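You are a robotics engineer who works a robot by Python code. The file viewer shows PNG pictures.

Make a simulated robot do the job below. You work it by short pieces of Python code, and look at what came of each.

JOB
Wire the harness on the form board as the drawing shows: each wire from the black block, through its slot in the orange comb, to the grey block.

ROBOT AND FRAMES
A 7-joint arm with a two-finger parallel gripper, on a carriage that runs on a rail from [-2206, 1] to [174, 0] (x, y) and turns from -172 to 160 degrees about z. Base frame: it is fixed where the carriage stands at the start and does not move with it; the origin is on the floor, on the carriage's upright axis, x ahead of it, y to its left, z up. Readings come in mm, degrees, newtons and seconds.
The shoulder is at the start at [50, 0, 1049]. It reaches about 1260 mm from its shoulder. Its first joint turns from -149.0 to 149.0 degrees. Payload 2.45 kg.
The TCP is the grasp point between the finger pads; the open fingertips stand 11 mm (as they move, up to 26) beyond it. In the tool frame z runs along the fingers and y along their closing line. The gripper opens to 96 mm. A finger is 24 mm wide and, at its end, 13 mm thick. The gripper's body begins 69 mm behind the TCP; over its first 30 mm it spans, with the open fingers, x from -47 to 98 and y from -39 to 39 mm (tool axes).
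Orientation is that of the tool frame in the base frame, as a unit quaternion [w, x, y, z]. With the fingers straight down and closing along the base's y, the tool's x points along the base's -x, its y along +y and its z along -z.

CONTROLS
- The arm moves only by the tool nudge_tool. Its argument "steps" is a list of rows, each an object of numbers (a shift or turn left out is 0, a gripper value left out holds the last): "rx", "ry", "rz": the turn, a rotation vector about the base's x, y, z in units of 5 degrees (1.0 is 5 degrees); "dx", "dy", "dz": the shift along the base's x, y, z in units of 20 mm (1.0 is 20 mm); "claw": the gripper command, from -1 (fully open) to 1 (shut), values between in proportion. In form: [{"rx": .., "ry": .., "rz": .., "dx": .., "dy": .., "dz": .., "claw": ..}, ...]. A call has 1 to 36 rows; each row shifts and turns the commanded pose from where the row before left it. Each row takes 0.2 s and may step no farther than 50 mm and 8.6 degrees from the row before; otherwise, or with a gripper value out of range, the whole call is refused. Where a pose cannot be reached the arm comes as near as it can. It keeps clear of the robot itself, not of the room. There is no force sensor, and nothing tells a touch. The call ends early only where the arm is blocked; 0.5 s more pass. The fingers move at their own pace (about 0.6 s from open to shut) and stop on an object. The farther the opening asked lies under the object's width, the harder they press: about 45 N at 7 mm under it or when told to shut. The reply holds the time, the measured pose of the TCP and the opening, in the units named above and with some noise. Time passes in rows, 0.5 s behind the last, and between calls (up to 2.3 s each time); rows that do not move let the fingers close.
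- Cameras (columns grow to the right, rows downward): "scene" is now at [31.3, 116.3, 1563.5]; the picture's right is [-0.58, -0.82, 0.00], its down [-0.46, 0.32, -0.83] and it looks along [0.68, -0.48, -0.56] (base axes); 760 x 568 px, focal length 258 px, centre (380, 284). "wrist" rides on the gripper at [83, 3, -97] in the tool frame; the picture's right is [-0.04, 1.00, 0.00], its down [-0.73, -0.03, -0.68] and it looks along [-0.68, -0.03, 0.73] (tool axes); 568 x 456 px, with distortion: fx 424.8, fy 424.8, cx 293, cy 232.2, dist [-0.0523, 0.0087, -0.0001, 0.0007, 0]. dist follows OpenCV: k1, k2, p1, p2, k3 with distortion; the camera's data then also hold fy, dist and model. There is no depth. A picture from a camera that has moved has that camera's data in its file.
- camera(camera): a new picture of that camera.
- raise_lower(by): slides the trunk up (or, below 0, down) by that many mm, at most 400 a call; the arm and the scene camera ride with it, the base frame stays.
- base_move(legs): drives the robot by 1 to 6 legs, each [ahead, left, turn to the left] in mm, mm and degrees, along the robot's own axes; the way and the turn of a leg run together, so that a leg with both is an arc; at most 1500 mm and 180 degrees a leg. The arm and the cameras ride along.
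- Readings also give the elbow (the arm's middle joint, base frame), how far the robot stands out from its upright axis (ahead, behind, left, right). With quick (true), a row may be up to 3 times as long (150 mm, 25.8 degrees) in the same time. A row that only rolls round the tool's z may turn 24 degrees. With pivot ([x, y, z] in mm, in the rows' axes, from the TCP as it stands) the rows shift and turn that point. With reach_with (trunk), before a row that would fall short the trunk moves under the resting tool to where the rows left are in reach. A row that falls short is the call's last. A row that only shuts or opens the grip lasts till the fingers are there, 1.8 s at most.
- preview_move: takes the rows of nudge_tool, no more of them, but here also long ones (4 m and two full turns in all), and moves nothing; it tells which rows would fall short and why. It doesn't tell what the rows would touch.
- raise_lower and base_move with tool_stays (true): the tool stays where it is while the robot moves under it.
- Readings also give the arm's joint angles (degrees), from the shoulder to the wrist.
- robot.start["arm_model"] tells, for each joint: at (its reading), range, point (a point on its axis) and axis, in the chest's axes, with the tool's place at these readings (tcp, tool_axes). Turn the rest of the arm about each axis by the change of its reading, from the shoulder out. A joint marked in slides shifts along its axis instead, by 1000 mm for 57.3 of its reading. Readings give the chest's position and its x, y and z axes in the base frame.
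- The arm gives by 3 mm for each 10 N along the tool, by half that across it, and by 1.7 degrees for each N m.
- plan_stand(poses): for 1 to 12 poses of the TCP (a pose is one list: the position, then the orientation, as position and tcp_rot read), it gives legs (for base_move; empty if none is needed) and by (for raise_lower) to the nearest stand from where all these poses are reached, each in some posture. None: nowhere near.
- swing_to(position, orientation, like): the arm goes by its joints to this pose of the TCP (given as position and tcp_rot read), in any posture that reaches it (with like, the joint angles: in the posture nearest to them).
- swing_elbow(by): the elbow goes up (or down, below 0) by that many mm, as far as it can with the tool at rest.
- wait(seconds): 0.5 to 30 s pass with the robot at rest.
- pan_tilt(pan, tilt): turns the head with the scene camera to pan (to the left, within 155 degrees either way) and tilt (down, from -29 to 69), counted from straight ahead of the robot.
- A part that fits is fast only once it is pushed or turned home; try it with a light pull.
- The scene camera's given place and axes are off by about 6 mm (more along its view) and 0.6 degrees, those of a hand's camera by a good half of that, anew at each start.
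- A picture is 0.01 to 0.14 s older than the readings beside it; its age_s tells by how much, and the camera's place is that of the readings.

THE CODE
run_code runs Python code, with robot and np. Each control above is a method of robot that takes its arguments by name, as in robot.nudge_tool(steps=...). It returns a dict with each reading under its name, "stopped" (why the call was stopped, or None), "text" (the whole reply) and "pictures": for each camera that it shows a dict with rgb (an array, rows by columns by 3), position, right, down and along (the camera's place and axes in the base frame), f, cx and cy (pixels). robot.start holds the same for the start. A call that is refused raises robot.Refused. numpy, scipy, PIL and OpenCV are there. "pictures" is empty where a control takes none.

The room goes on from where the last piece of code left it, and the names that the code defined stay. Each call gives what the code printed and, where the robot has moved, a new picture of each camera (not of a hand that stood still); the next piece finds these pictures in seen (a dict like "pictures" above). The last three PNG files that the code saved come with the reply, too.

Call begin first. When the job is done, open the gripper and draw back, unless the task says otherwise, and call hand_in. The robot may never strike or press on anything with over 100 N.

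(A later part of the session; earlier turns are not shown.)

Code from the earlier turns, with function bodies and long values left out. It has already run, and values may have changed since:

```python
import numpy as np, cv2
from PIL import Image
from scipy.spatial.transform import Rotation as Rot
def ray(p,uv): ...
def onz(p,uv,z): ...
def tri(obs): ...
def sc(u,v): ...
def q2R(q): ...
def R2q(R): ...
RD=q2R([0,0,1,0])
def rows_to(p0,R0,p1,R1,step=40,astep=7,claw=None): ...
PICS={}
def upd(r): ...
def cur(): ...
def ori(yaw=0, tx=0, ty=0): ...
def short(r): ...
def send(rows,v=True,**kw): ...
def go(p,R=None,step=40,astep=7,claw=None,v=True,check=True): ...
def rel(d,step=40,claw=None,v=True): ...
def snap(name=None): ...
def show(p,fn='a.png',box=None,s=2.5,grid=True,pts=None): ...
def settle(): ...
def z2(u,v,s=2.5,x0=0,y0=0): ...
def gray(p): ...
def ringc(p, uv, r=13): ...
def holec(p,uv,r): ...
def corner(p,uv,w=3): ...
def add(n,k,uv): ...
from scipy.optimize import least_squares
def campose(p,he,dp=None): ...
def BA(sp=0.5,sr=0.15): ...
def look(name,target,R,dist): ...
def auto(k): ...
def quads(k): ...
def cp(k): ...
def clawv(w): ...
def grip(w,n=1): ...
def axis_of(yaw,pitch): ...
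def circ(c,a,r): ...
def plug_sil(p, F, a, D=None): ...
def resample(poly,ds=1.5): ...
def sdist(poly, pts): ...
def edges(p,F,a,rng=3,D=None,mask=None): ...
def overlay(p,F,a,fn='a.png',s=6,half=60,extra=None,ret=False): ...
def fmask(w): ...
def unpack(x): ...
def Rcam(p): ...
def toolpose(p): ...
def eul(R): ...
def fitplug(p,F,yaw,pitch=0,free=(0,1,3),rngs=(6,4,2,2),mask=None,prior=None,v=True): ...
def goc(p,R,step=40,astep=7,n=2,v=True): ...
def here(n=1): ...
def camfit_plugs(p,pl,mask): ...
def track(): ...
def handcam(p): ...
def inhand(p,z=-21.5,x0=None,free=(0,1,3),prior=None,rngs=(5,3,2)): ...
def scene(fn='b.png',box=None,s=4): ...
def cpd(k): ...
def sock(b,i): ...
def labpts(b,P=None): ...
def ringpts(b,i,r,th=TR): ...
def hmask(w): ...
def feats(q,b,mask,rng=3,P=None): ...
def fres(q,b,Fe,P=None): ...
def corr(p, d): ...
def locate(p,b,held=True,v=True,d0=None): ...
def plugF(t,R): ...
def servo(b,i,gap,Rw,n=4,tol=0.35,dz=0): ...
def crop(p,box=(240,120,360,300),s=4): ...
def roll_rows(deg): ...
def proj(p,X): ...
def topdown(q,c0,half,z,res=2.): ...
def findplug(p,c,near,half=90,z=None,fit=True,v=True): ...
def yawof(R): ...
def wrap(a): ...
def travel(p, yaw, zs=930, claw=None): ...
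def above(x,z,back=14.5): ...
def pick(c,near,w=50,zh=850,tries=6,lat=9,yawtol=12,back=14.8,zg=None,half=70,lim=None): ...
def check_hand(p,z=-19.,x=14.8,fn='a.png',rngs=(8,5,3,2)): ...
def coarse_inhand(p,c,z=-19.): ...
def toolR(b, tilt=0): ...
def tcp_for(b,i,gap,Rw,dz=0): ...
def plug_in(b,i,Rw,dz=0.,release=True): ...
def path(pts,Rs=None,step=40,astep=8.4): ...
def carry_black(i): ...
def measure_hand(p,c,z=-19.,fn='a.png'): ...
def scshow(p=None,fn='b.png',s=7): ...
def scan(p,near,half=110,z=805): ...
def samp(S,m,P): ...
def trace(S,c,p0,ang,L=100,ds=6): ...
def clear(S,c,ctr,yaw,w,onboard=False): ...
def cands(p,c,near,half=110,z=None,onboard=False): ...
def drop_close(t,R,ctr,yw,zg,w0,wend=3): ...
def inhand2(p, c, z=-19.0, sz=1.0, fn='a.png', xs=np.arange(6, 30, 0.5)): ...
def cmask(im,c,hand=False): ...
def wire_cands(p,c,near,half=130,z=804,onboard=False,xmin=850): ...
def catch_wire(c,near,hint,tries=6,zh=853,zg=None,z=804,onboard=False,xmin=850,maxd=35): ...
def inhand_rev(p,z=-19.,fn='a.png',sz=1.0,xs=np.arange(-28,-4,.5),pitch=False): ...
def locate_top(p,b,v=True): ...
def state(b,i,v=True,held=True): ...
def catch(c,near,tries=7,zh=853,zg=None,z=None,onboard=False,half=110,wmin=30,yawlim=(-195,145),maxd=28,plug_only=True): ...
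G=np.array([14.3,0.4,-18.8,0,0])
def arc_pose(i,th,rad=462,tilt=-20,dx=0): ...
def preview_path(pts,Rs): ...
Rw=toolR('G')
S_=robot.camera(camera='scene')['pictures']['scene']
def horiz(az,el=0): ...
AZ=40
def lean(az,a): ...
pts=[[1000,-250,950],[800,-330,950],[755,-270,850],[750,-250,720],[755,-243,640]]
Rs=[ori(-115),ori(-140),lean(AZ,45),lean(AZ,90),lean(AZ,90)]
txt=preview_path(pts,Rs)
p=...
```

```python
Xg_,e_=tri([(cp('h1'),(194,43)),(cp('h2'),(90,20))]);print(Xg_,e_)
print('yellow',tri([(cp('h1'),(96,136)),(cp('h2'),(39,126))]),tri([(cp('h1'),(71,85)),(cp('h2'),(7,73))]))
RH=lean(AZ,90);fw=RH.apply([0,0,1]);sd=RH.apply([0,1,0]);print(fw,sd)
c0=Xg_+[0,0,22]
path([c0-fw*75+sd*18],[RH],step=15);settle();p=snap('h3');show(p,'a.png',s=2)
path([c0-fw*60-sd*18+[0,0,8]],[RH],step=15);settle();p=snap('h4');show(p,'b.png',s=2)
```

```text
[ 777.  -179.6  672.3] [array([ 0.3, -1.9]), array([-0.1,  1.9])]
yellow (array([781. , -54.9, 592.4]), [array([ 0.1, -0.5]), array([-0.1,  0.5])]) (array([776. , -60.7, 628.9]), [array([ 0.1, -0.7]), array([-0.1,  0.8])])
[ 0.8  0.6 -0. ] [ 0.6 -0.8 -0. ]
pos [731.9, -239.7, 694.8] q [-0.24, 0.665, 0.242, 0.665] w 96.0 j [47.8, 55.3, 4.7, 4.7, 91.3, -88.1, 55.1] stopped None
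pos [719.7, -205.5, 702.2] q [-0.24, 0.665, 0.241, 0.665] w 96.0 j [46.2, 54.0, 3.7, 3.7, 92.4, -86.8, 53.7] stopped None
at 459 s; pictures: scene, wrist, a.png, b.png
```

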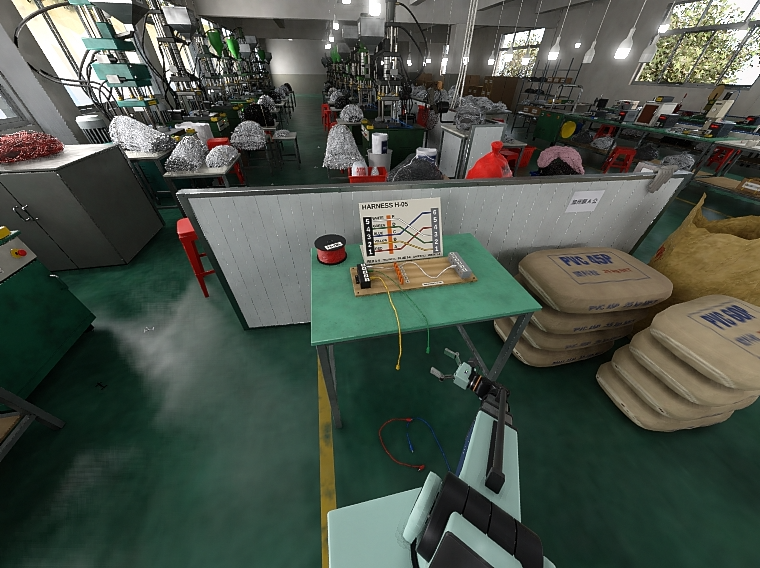

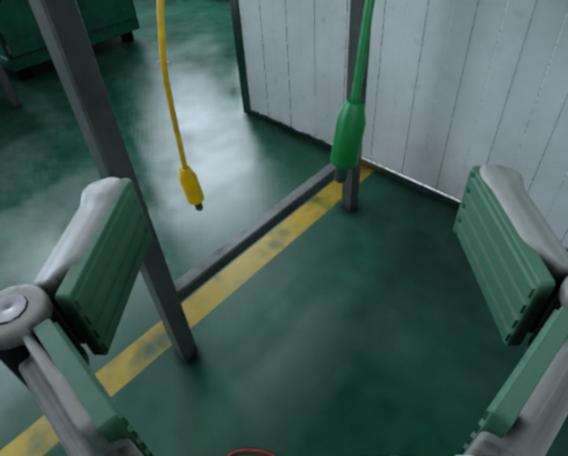

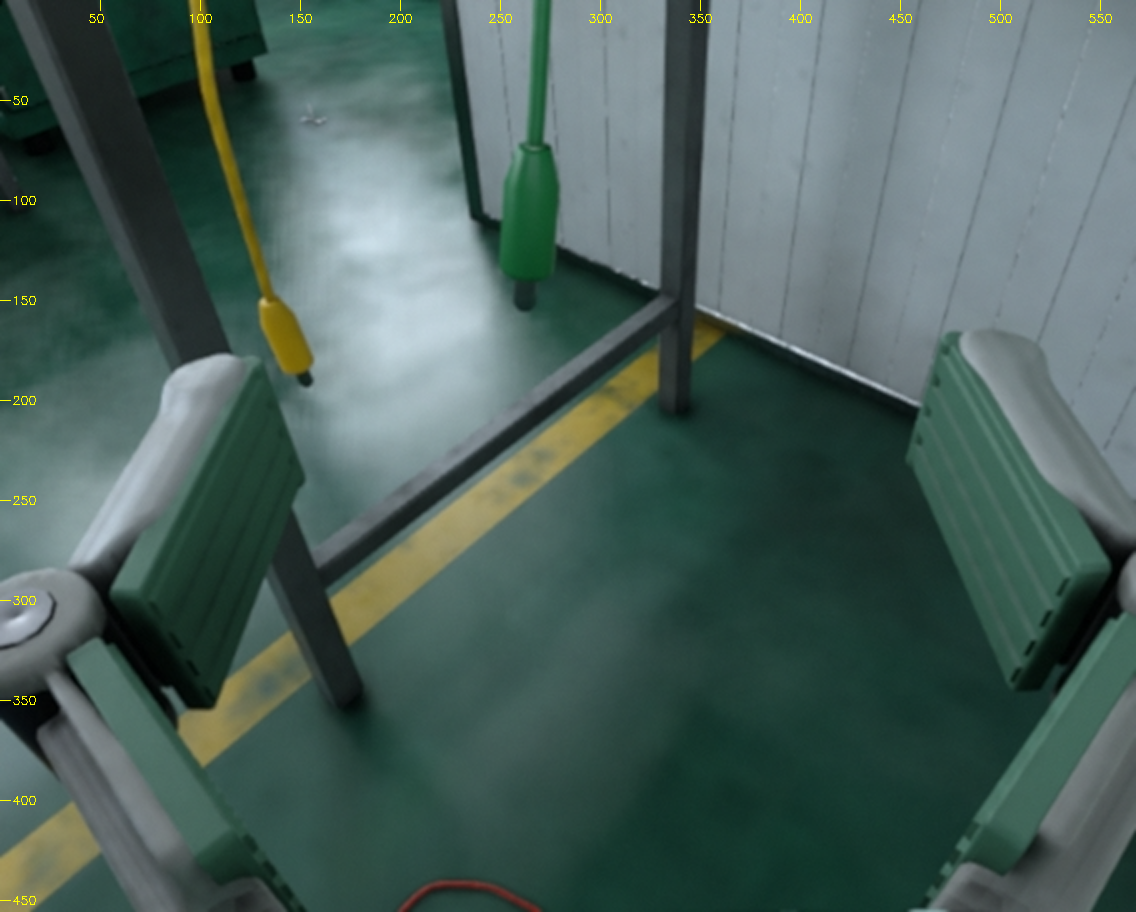

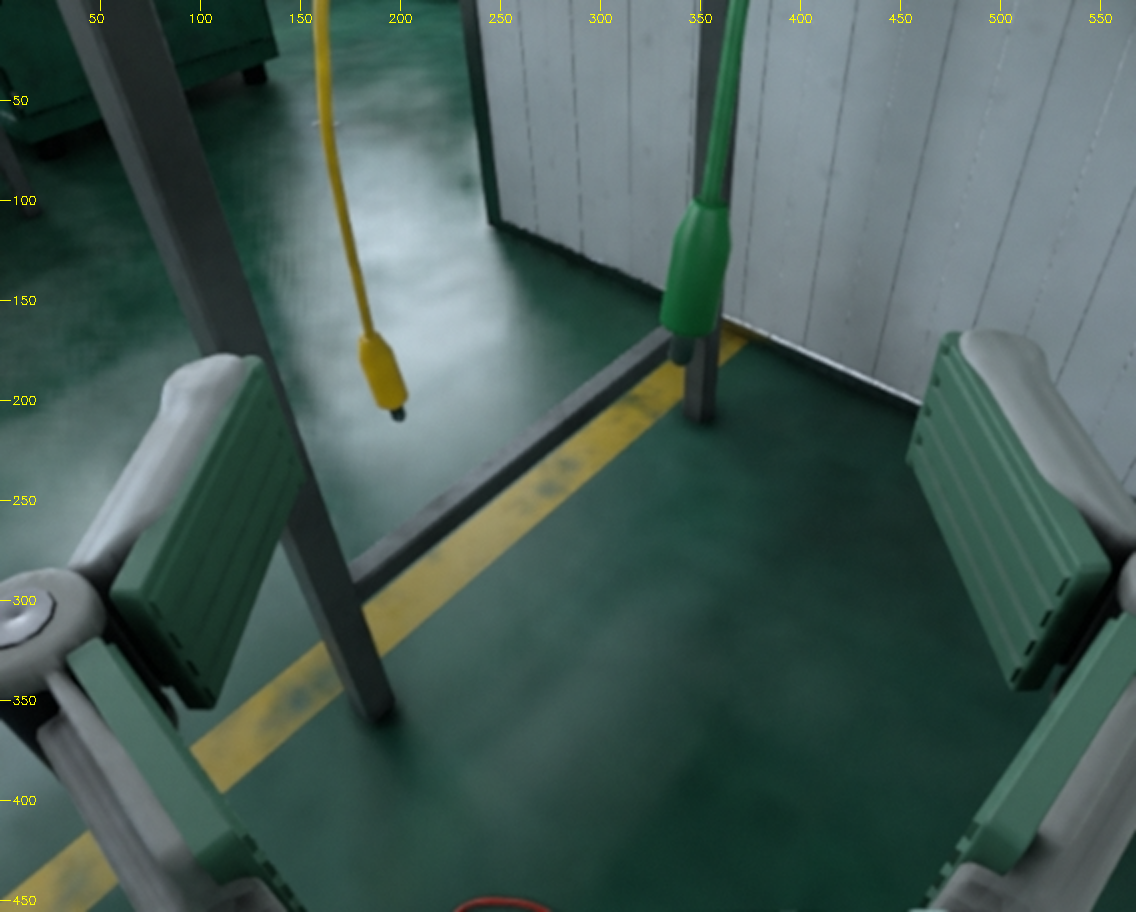

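```python
def xcam(q,Rt,c0):
    q=dict(q);q['position']=Rt.apply(q['position']-c0)
    for k in ('right','down','along'): q[k]=Rt.apply(q[k])
    return q
def fitmulti(keys,c0,Rref,x0,rngs=(8,5,3,2),fn='a.png'):
    Rt=RD*Rref.inv();cams=[xcam(cp(k),Rt,c0) for k in keys];x=np.r_[x0,np.zeros(3*len(keys))].astype(float)
    def cam(j,x): q=dict(cams[j]);q['position']=q['position']+x[5+3*j:8+3*j];return q
    for rng in rngs:
        E=[edges(cam(j,x),x[:3],axis_of(x[3],x[4]),rng=rng,mask=hmask(PICS[k]['w'])) for j,k in enumerate(keys)]
        def f(x):
            res=[x[5:]/.25]
            for j,e in enumerate(E):
                sil=plug_sil(cam(j,x),x[:3],axis_of(x[3],x[4]));res+=[sdist(sil[i],e[i])/.7 for i in (0,1) if len(e[i])]
            return np.concatenate(res)
        s=least_squares(f,x,loss='soft_l1',max_nfev=12);x=s.x
    print(np.round(x,2).tolist(),'rms %.2f'%np.sqrt(np.mean(s.fun**2)))
    if fn: Image.fromarray(np.hstack([overlay(cam(j,x),x[:3],axis_of(x[3],x[4]),s=4,ret=True) for j in range(len(keys))])).save(fn)
    return c0+Rt.inv().apply(x[:3]),Rt.inv().apply(axis_of(x[3],x[4]))
tip=tri([(cp('h3'),(262.5,150.5)),(cp('h4'),(340.5,177))]);rear=tri([(cp('h3'),(267.5,73)),(cp('h4'),(356,102))]);print(tip,rear)
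R2=lean(85,90);c1=(tip[0]+rear[0])/2
pts=[c1-fw*75,c1-R2.apply([0,0,1])*65];txt=preview_path(pts,[RH,R2]);print(txt)
if 'every row' in txt:
    send([dict(claw=clawv(50))],v=False);path(pts,[RH,R2],step=15,astep=5);settle();p=snap('h5');show(p,'b.png',s=2)
    Rt=RD*RH.inv();a0=Rt.apply(tip[0]-rear[0]);a0/=np.linalg.norm(a0)
    Fh,ah=fitmulti(['h3','h4','h5'],c1,RH,np.r_[Rt.apply(tip[0]-c1)-a0*7.5,np.degrees(np.arctan2(a0[1],a0[0])),np.degrees(np.arcsin(a0[2]))]);print(Fh,np.round(ah,3).tolist())
```

```text
(array([ 783.2, -176.3,  669.2]), [array([-0.3,  1. ]), array([ 0.3, -1. ])]) (array([ 787. , -179.7,  705.7]), [array([-0.6,  2. ]), array([ 0.7, -2.1])])
would fall short: row 2 (row 2: joint 6 at its end (1 is at the shoulder); short by 9.0 mm and 8.0 degrees; no clear posture reaches the last pose from here; it does with the tool turned by [0.0, 0.0, -15.0] degrees about the base axes; with reach_with the robot looks for a place from which the rows are in reach)
at 463 s; pictures: scene, wrist
```

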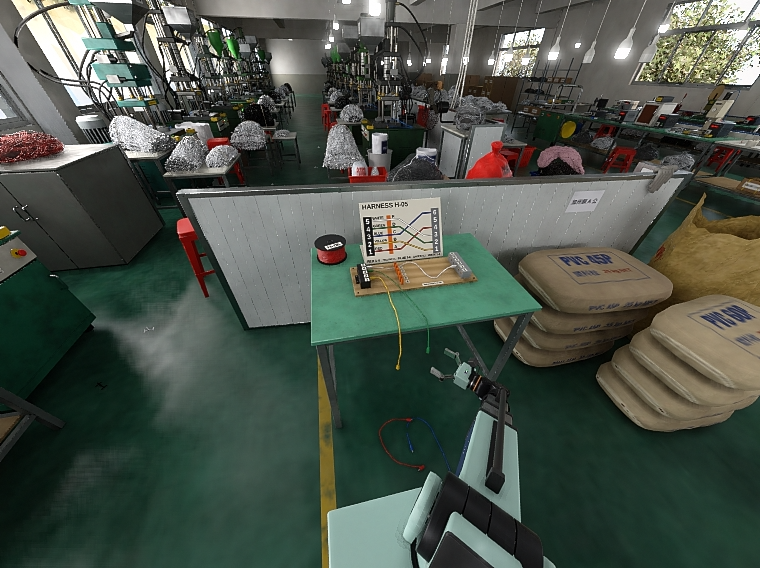

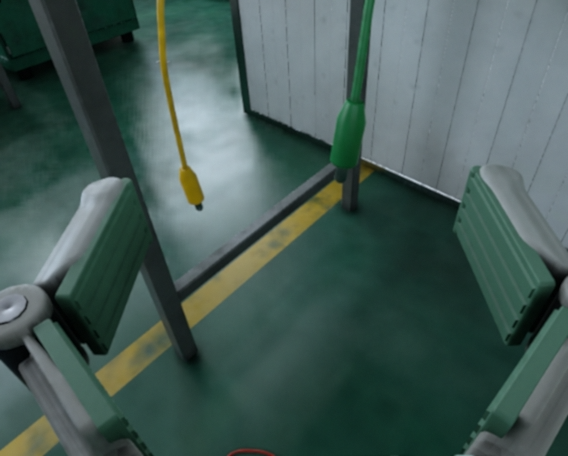

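```python
R2=lean(72,90)
pts=[c1-fw*75,c1-R2.apply([0,0,1])*60+R2.apply([0,1,0])*15];txt=preview_path(pts,[RH,R2]);print(txt)
if 'every row' in txt:
    send([dict(claw=clawv(64))],v=False);path(pts,[RH,R2],step=15,astep=5);settle();p=snap('h5')
    Rt=RD*RH.inv();a0=Rt.apply(tip[0]-rear[0]);a0/=np.linalg.norm(a0)
    Fh,ah=fitmulti(['h3','h4','h5'],c1,RH,np.r_[Rt.apply(tip[0]-c1)-a0*7.5,np.degrees(np.arctan2(a0[1],a0[0])),np.degrees(np.arcsin(a0[2]))],rngs=(10,8,5,3,2));print(Fh,np.round(ah,3).tolist())
```

```text
every row is in reach
pos [781.0, -239.6, 685.9] q [-0.419, 0.572, 0.415, 0.57] w 63.8 j [42.2, 61.4, 8.5, 8.5, 77.8, -111.3, 59.4] stopped None
[7.55, -2.19, 3.73, -7.76, 4.62, 0.29, -1.07, -0.13, -0.63, 0.05, -0.12, 0.04, 0.3, 0.53] rms 0.97
[ 780.8 -178.7  679.9] [-0.148, 0.051, -0.988]
at 471 s; pictures: scene, wrist, a.png
```

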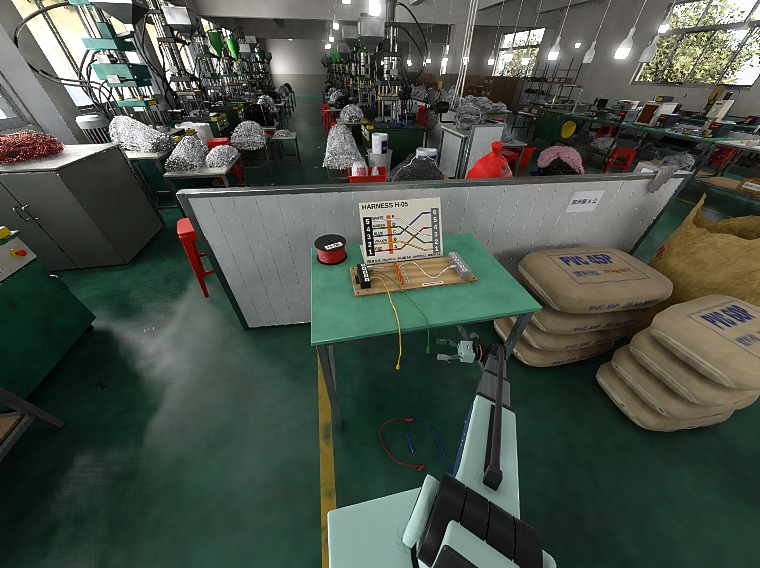

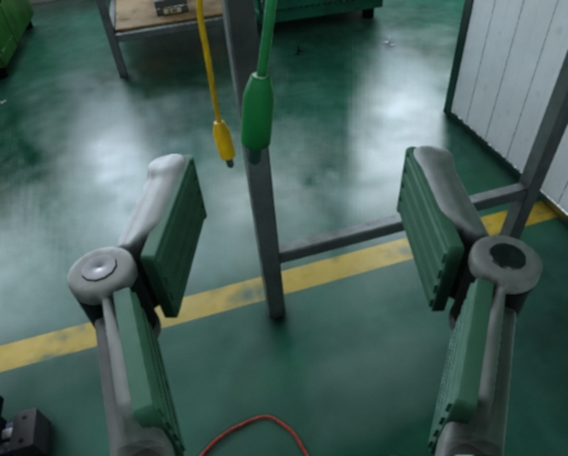

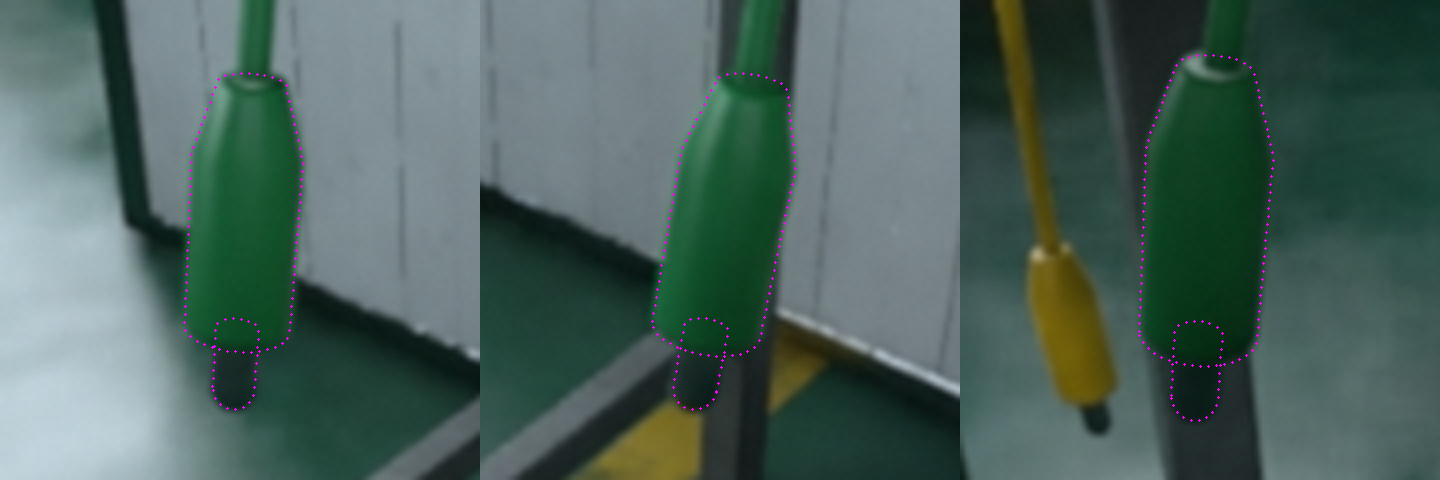

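```python
def graspR(a,az):
    x=-np.array(a);z=np.array([np.cos(np.radians(az)),np.sin(np.radians(az)),0]);z-=x*(z@x);z/=np.linalg.norm(z)
    return Rot.from_matrix(np.array([x,np.cross(z,x),z]).T)
def grab_hanging(F,a,az,c):
    Rg=graspR(a,az);zt=Rg.apply([0,0,1]);tg=F-a*15.3-zt*19
    pts=[tg-zt*35,tg];txt=preview_path(pts,[Rg,Rg]);print(txt)
    if 'every row' not in txt: return
    path(pts[:1],[Rg],step=10,astep=5);send([dict(claw=clawv(26))],v=False);goc(tg,Rg,step=7,n=1)
    p=snap('hpre');t,R=toolpose(p);x0=(RD*R.inv()).apply(F-t);print('expected',x0)
    g=fitplug(handcam(p),x0,0,0,free=(0,1,2,3),prior=[3,3,.4,3,3],rngs=(6,3,2),mask=hmask(26));overlay(handcam(p),g[:3],axis_of(*g[3:]),fn='c.png')
    d=(R*RD.inv()).apply([g[0]-15.3,g[1]-.3,0])
    if np.linalg.norm(d)>.8: rel(d,v=False)
    send([dict(claw=clawv(18)),dict(claw=clawv(14)),dict(claw=clawv(10)),dict(claw=clawv(3)),dict(claw=clawv(3))])
    p=snap('hgrip');return inhand2(p,c,g[2],xs=np.arange(10,21,.5))
g=grab_hanging(Fh,ah,55,'green')
```

```text
every row is in reach
pos [751.7, -223.7, 697.8] q [-0.368, 0.662, 0.285, 0.588] w 63.8 j [44.8, 59.0, 5.9, 5.9, 82.9, -97.4, 67.1] stopped None
expected [ 17.3   0.3 -19.1]
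plug [17.07, -0.22, -19.17, -0.59, 0.0] n 120 18 rms 0.89
pos [771.3, -195.1, 693.9] q [-0.367, 0.663, 0.29, 0.585] w 11.8 j [41.2, 58.8, 5.9, 5.9, 84.2, -94.4, 66.9] stopped None
coarse 14.5 0.63
plug [14.58, 0.18, -18.93, 0.28, 0.0] n 39 18 rms 1.39
at 484 s; pictures: scene, wrist, c.png, a.png
```

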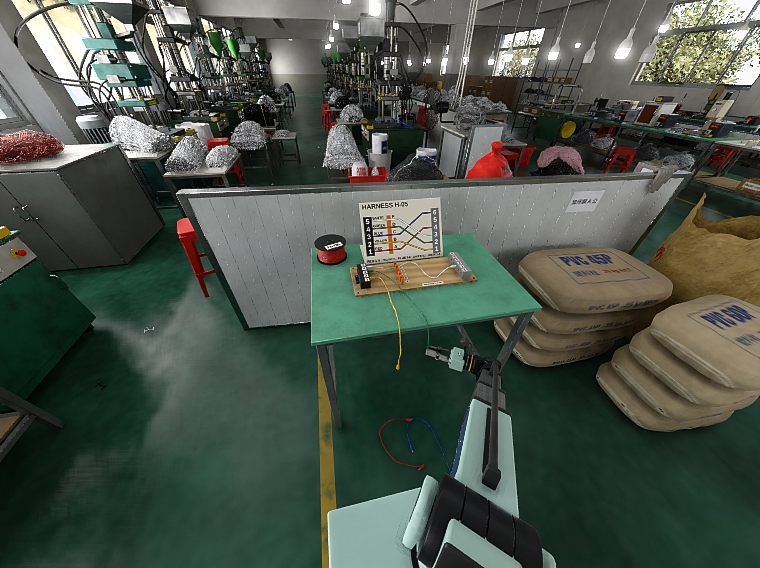

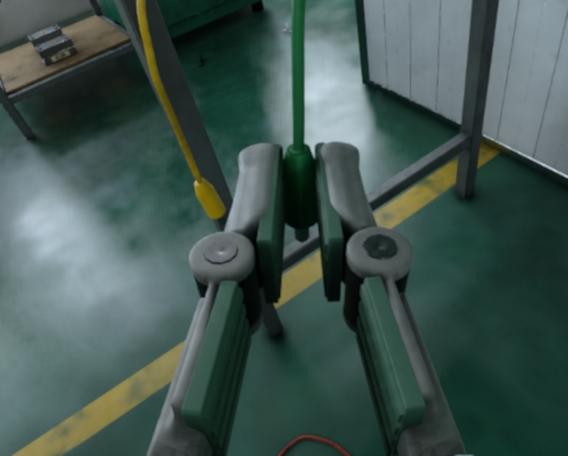

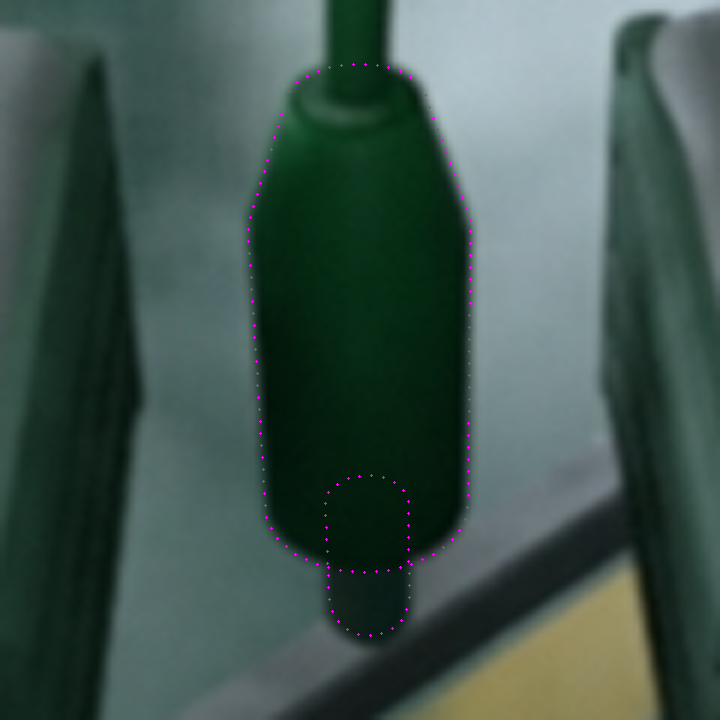

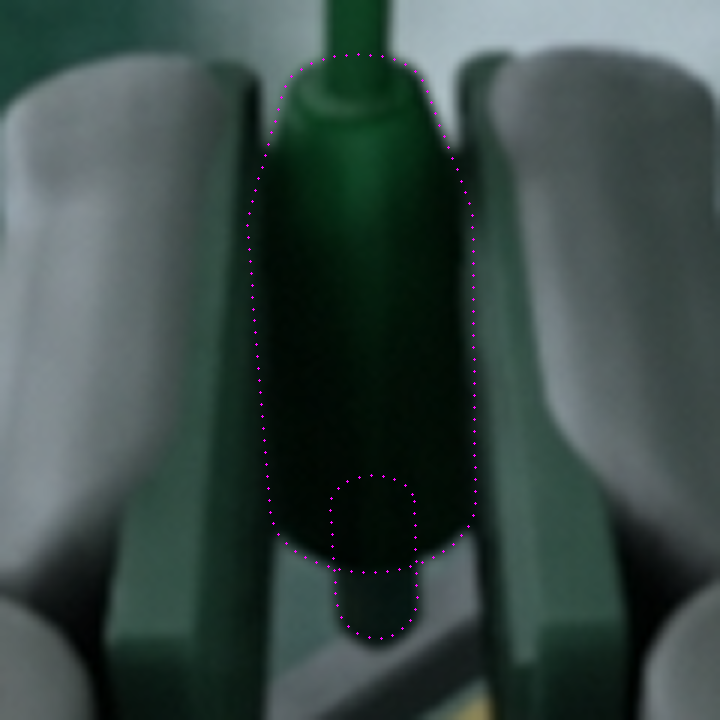

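```python
G=np.array([14.8,0.3,-19.2,0,0])
P=[([765,-200,760],lean(55,80)),([765,-205,850],lean(50,45)),([800,-215,940],ori(-130)),([940,-230,1080],ori(-110,ty=-8)),([1040,-240,1200],ori(-95,ty=-18)),arc_pose(4,62,dx=-50),arc_pose(4,62)]
P2=[arc_pose(4,th) for th in (52,42,34,26,18,10)]
txt=preview_path(*zip(*(P+P2)));print(txt)
if 'every row' in txt:
    path(*zip(*P),step=25,astep=7);upd(robot.wait(seconds=1.5))
    path(*zip(*P2),step=14);settle();scshow(robot.camera(camera='scene')['pictures']['scene'],'b.png')
    p=snap('g_arc');overlay(handcam(p),G[:3],axis_of(0,0),fn='a.png');inhand2(p,'green',-19.2,fn=None,xs=np.arange(10,21,.5))
```

```text
every row is in reach
pos [1160.2, -252.6, 1262.9] q [0.123, 0.697, 0.696, 0.124] w 11.1 j [16.3, 114.9, 15.2, 15.3, 5.7, -95.5, 75.4] stopped None
pos [1161.2, -488.2, 934.4] q [0.123, 0.697, 0.695, 0.125] w 11.1 j [29.5, 95.1, 15.4, 15.4, 10.1, -77.7, 60.0] stopped None
coarse 14.5 0.26
plug [15.24, 0.24, -19.83, -0.08, 0.0] n 50 10 rms 1.51
at 508 s; pictures: scene, wrist, b.png, a.png
```

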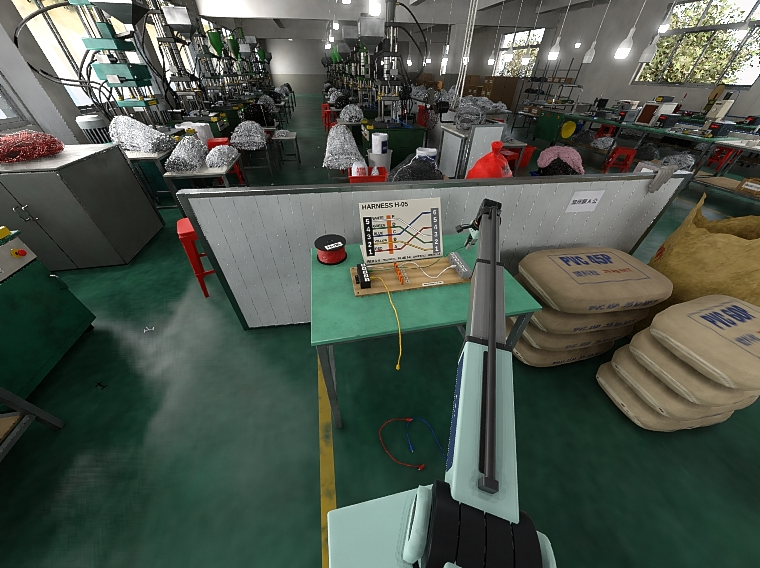

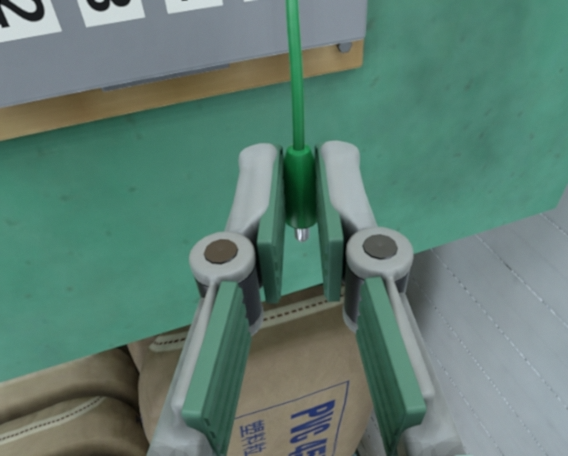

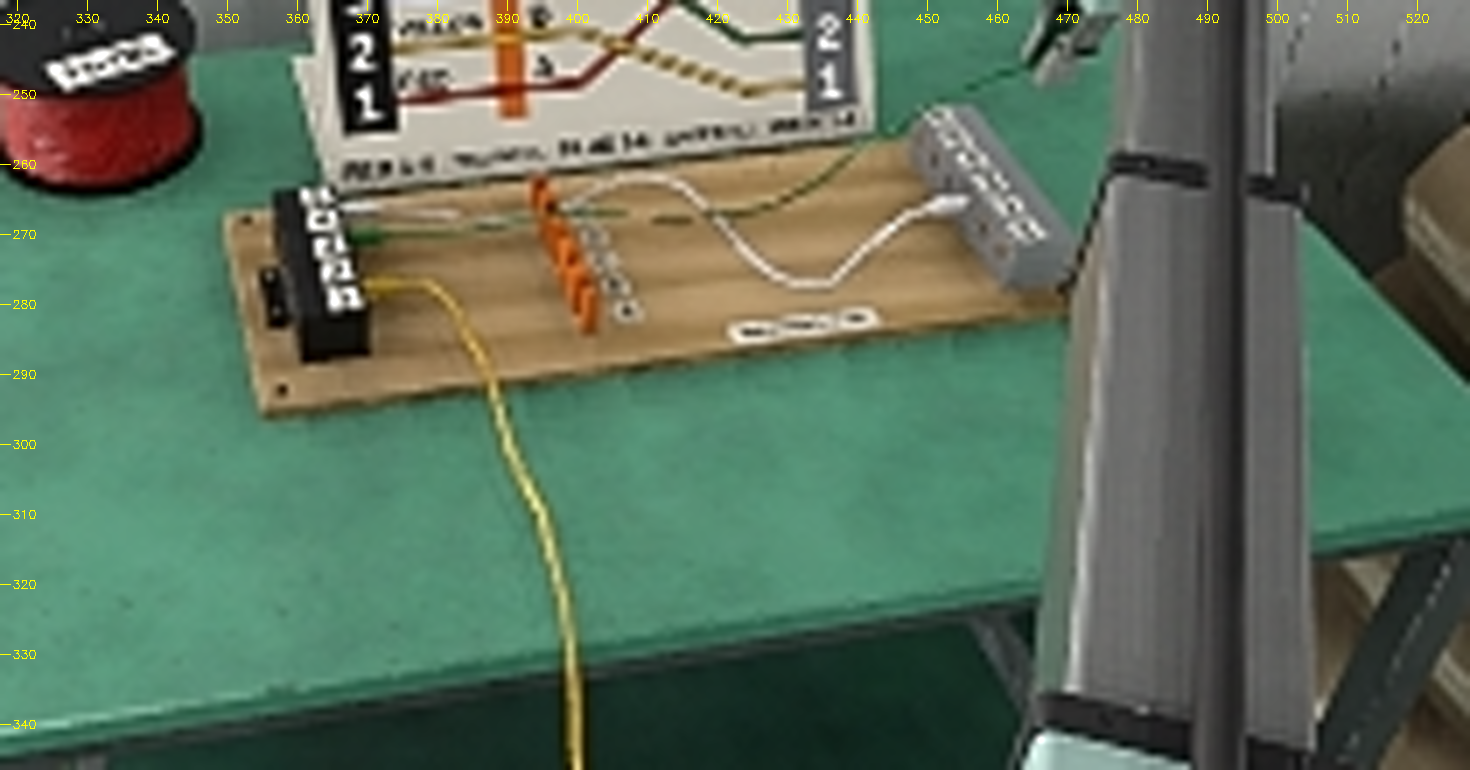

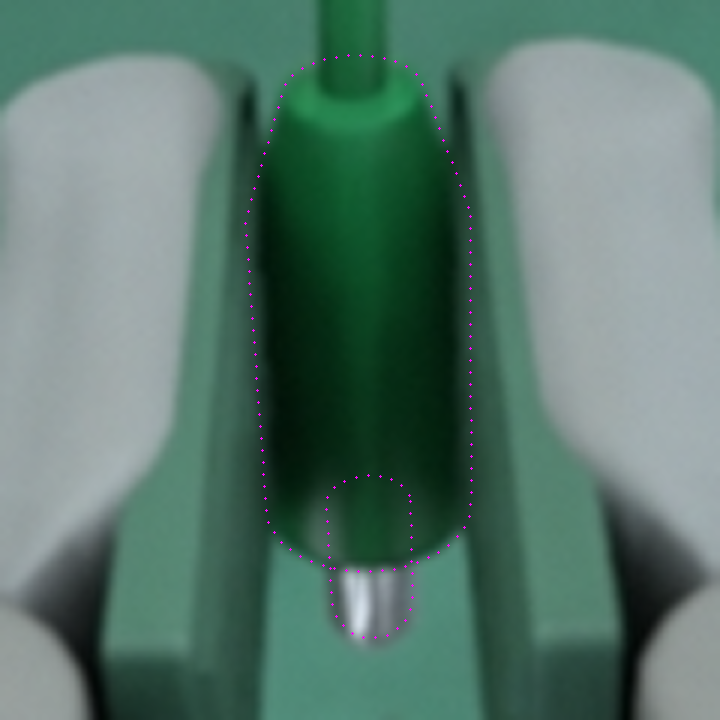

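```python
# comb geometry from earlier views: corners of the tooth between C and D
print('base -y side',tri([(cpd('A3'),z2(690,553)),(cpd('A1'),z2(627,268))]))
print('top -y side',tri([(cpd('A3'),z2(706,652)),(cpd('A1'),z2(637,320))]))
print('base +y side',onz(cpd('B3'),z2(737,434),814),onz(cpd('A3'),z2(690,553),814),onz(cpd('A3'),z2(655,555),814))
fr=[]
for i in range(4):
    settle();S_=robot.camera(camera='scene')['pictures']['scene'];fr.append(S_['rgb'].astype(float))
S2=dict(S_);S2['rgb']=np.mean(fr,0).astype(np.uint8)
off=np.array([370.3,270.6])-proj(S2,sock('K',4)+[0,-14,0])[0];print(off)
show(S2,'a.png',box=(360,245,440,290),s=18,pts=[proj(S2,[sock('K',i)[0],-142,z])[0]+off for i in (3,4,5) for z in (816,842)])
```

```text
base -y side (array([1134.6, -144.3,  813.1]), [array([ 0., -0.]), array([-0.,  0.])])
top -y side (array([1130. , -144.6,  843.8]), [array([ 0.8, -0.2]), array([-0.7,  0.1])])
base +y side [1115.2 -135.5  814. ] [1134.5 -145.1  814. ] [1142.4 -144.9  814. ]
[-1.1  1.4]
at 516 s; pictures: scene, wrist, a.png
```

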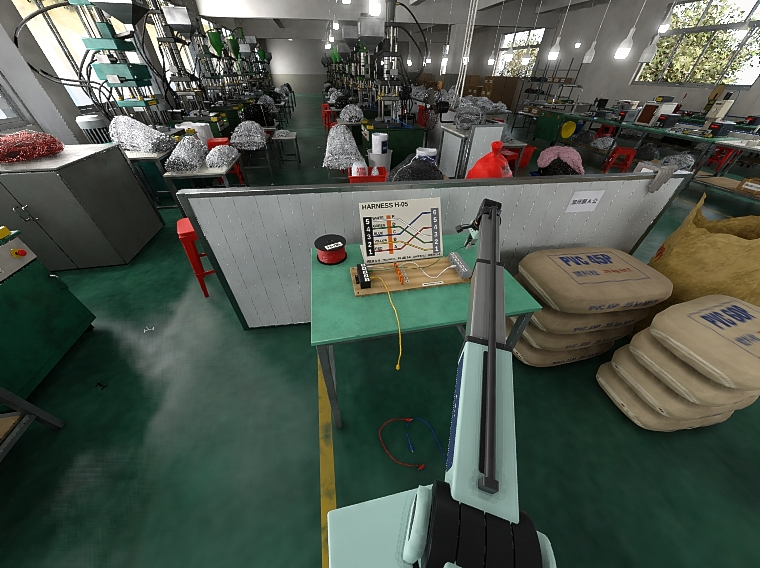

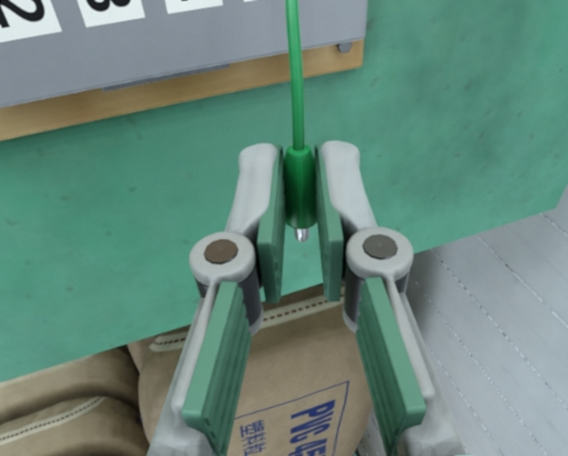

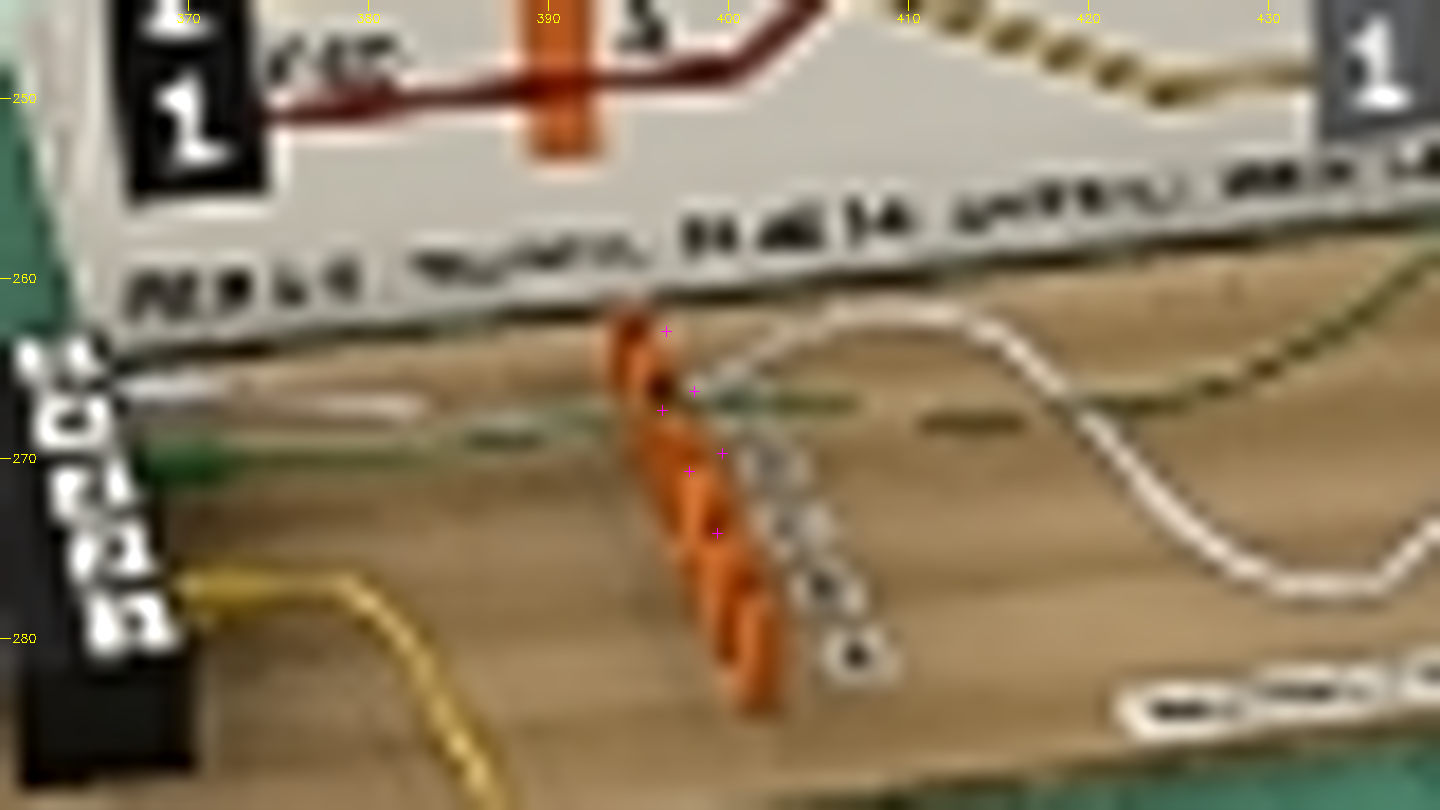

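```python
path([[1150,-440,950],[1130,-380,960],[1110,-330,960]],[ori(-80,ty=-10),ori(-20),ori(55)],step=20,astep=7)
p=snap('g_look');show(p,'a.png',s=2.5,pts=proj(cp(p),[[sock('K',i)[0],-145,816] for i in range(1,6)]))
```

```text
pos [1108.1, -331.2, 959.7] q [0.001, -0.463, 0.886, -0.001] w 11.1 j [20.4, 97.7, 14.2, 14.2, -0.1, -97.5, -75.7] stopped None
at 525 s; pictures: scene, wrist, a.png
```

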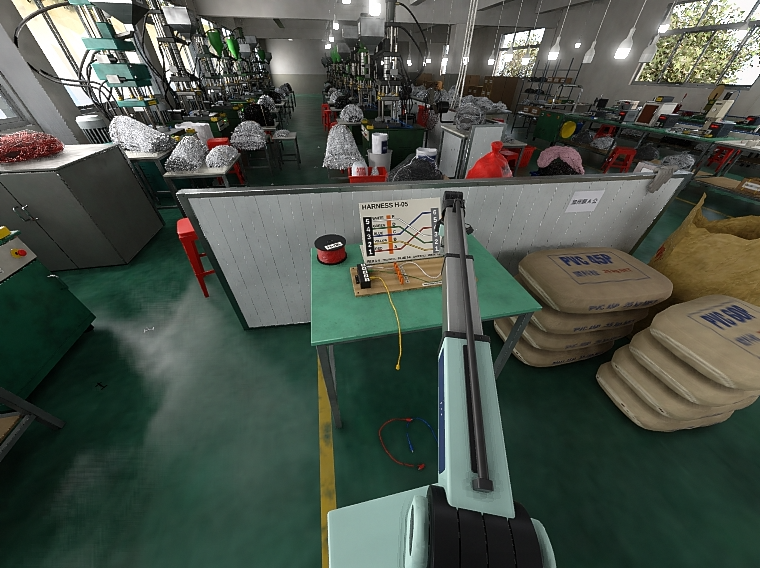

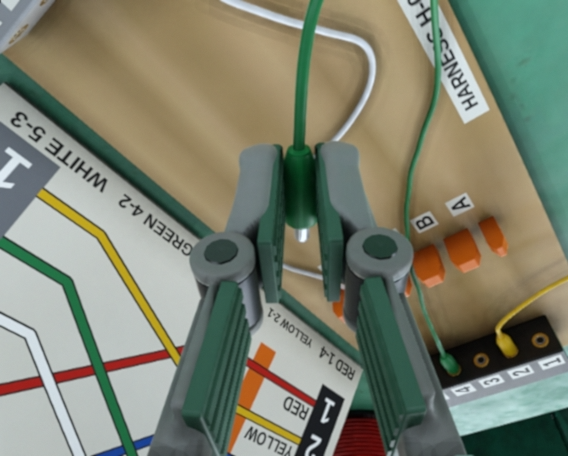

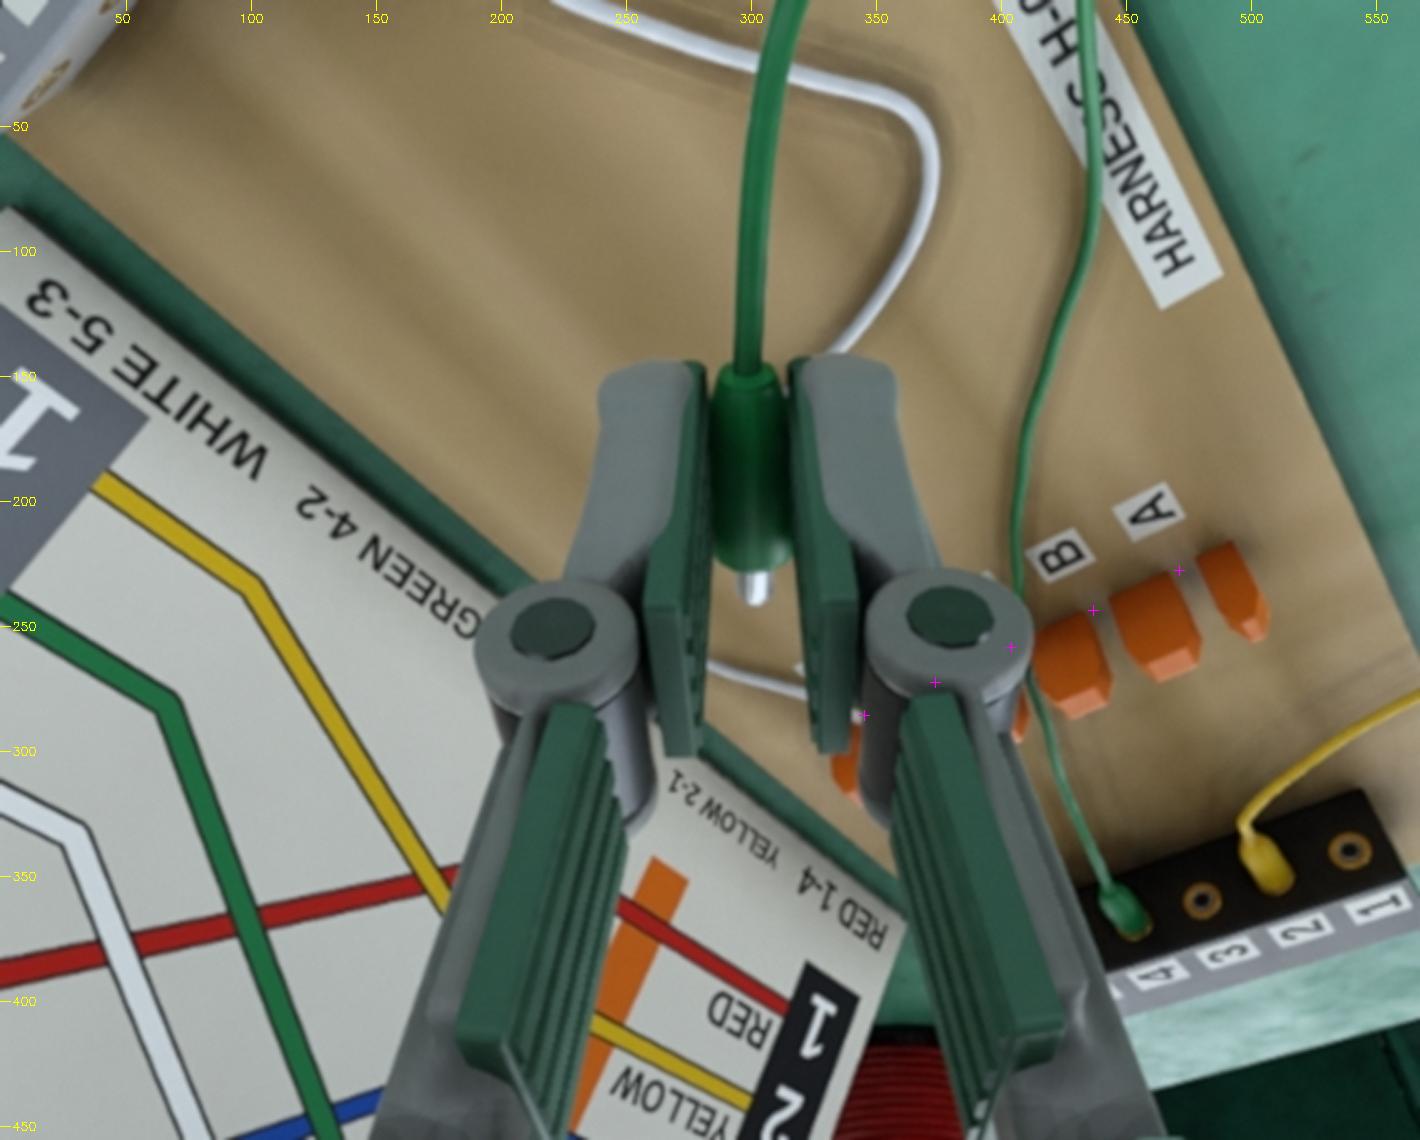

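```python
def rear_pose(rear,yaw,tilt=0):
    Rw=ori(yaw,ty=tilt);return np.array(rear)-(Rw*RD.inv()).apply(G[:3]-axis_of(G[3],G[4])*27.3),Rw
def combview(fn='a.png',i=4,half=75,s=6):
    p=snap('cv');q=cp(p);c=proj(q,[sock('K',i)[0],-140,835])[0].astype(int)
    x0=int(np.clip(c[0]-110,0,568-220));y0=int(np.clip(c[1]-half,0,456-2*half))
    show(p,fn,box=(x0,y0,x0+220,y0+2*half),s=s,pts=proj(q,[[sock('K',i)[0],-145,816],[sock('K',i)[0],-140,844]]));return p
xs_=sock('K',4)[0]
P=[rear_pose([1130,-300,1080],75,-10),rear_pose([xs_,-250,1200],90,-15),rear_pose([xs_,-225,1235],90,-15)]
txt=preview_path(*zip(*P));print(txt,[p[0] for p in P])
if 'every row' in txt:
    path(*zip(*P),step=22);upd(robot.wait(seconds=1.5));combview()
    scshow(robot.camera(camera='scene')['pictures']['scene'],'b.png')
```

```text
every row is in reach [array([1130.1, -288. , 1099.5]), array([1161.7, -237.5, 1218.6]), array([1161.7, -212.5, 1253.6])]
pos [1163.0, -211.4, 1254.2] q [-0.093, 0.702, -0.701, 0.091] w 11.1 j [13.5, 114.5, 15.5, 15.5, 3.6, -99.9, -102.5] stopped None
at 535 s; pictures: scene, wrist, a.png, b.png
```

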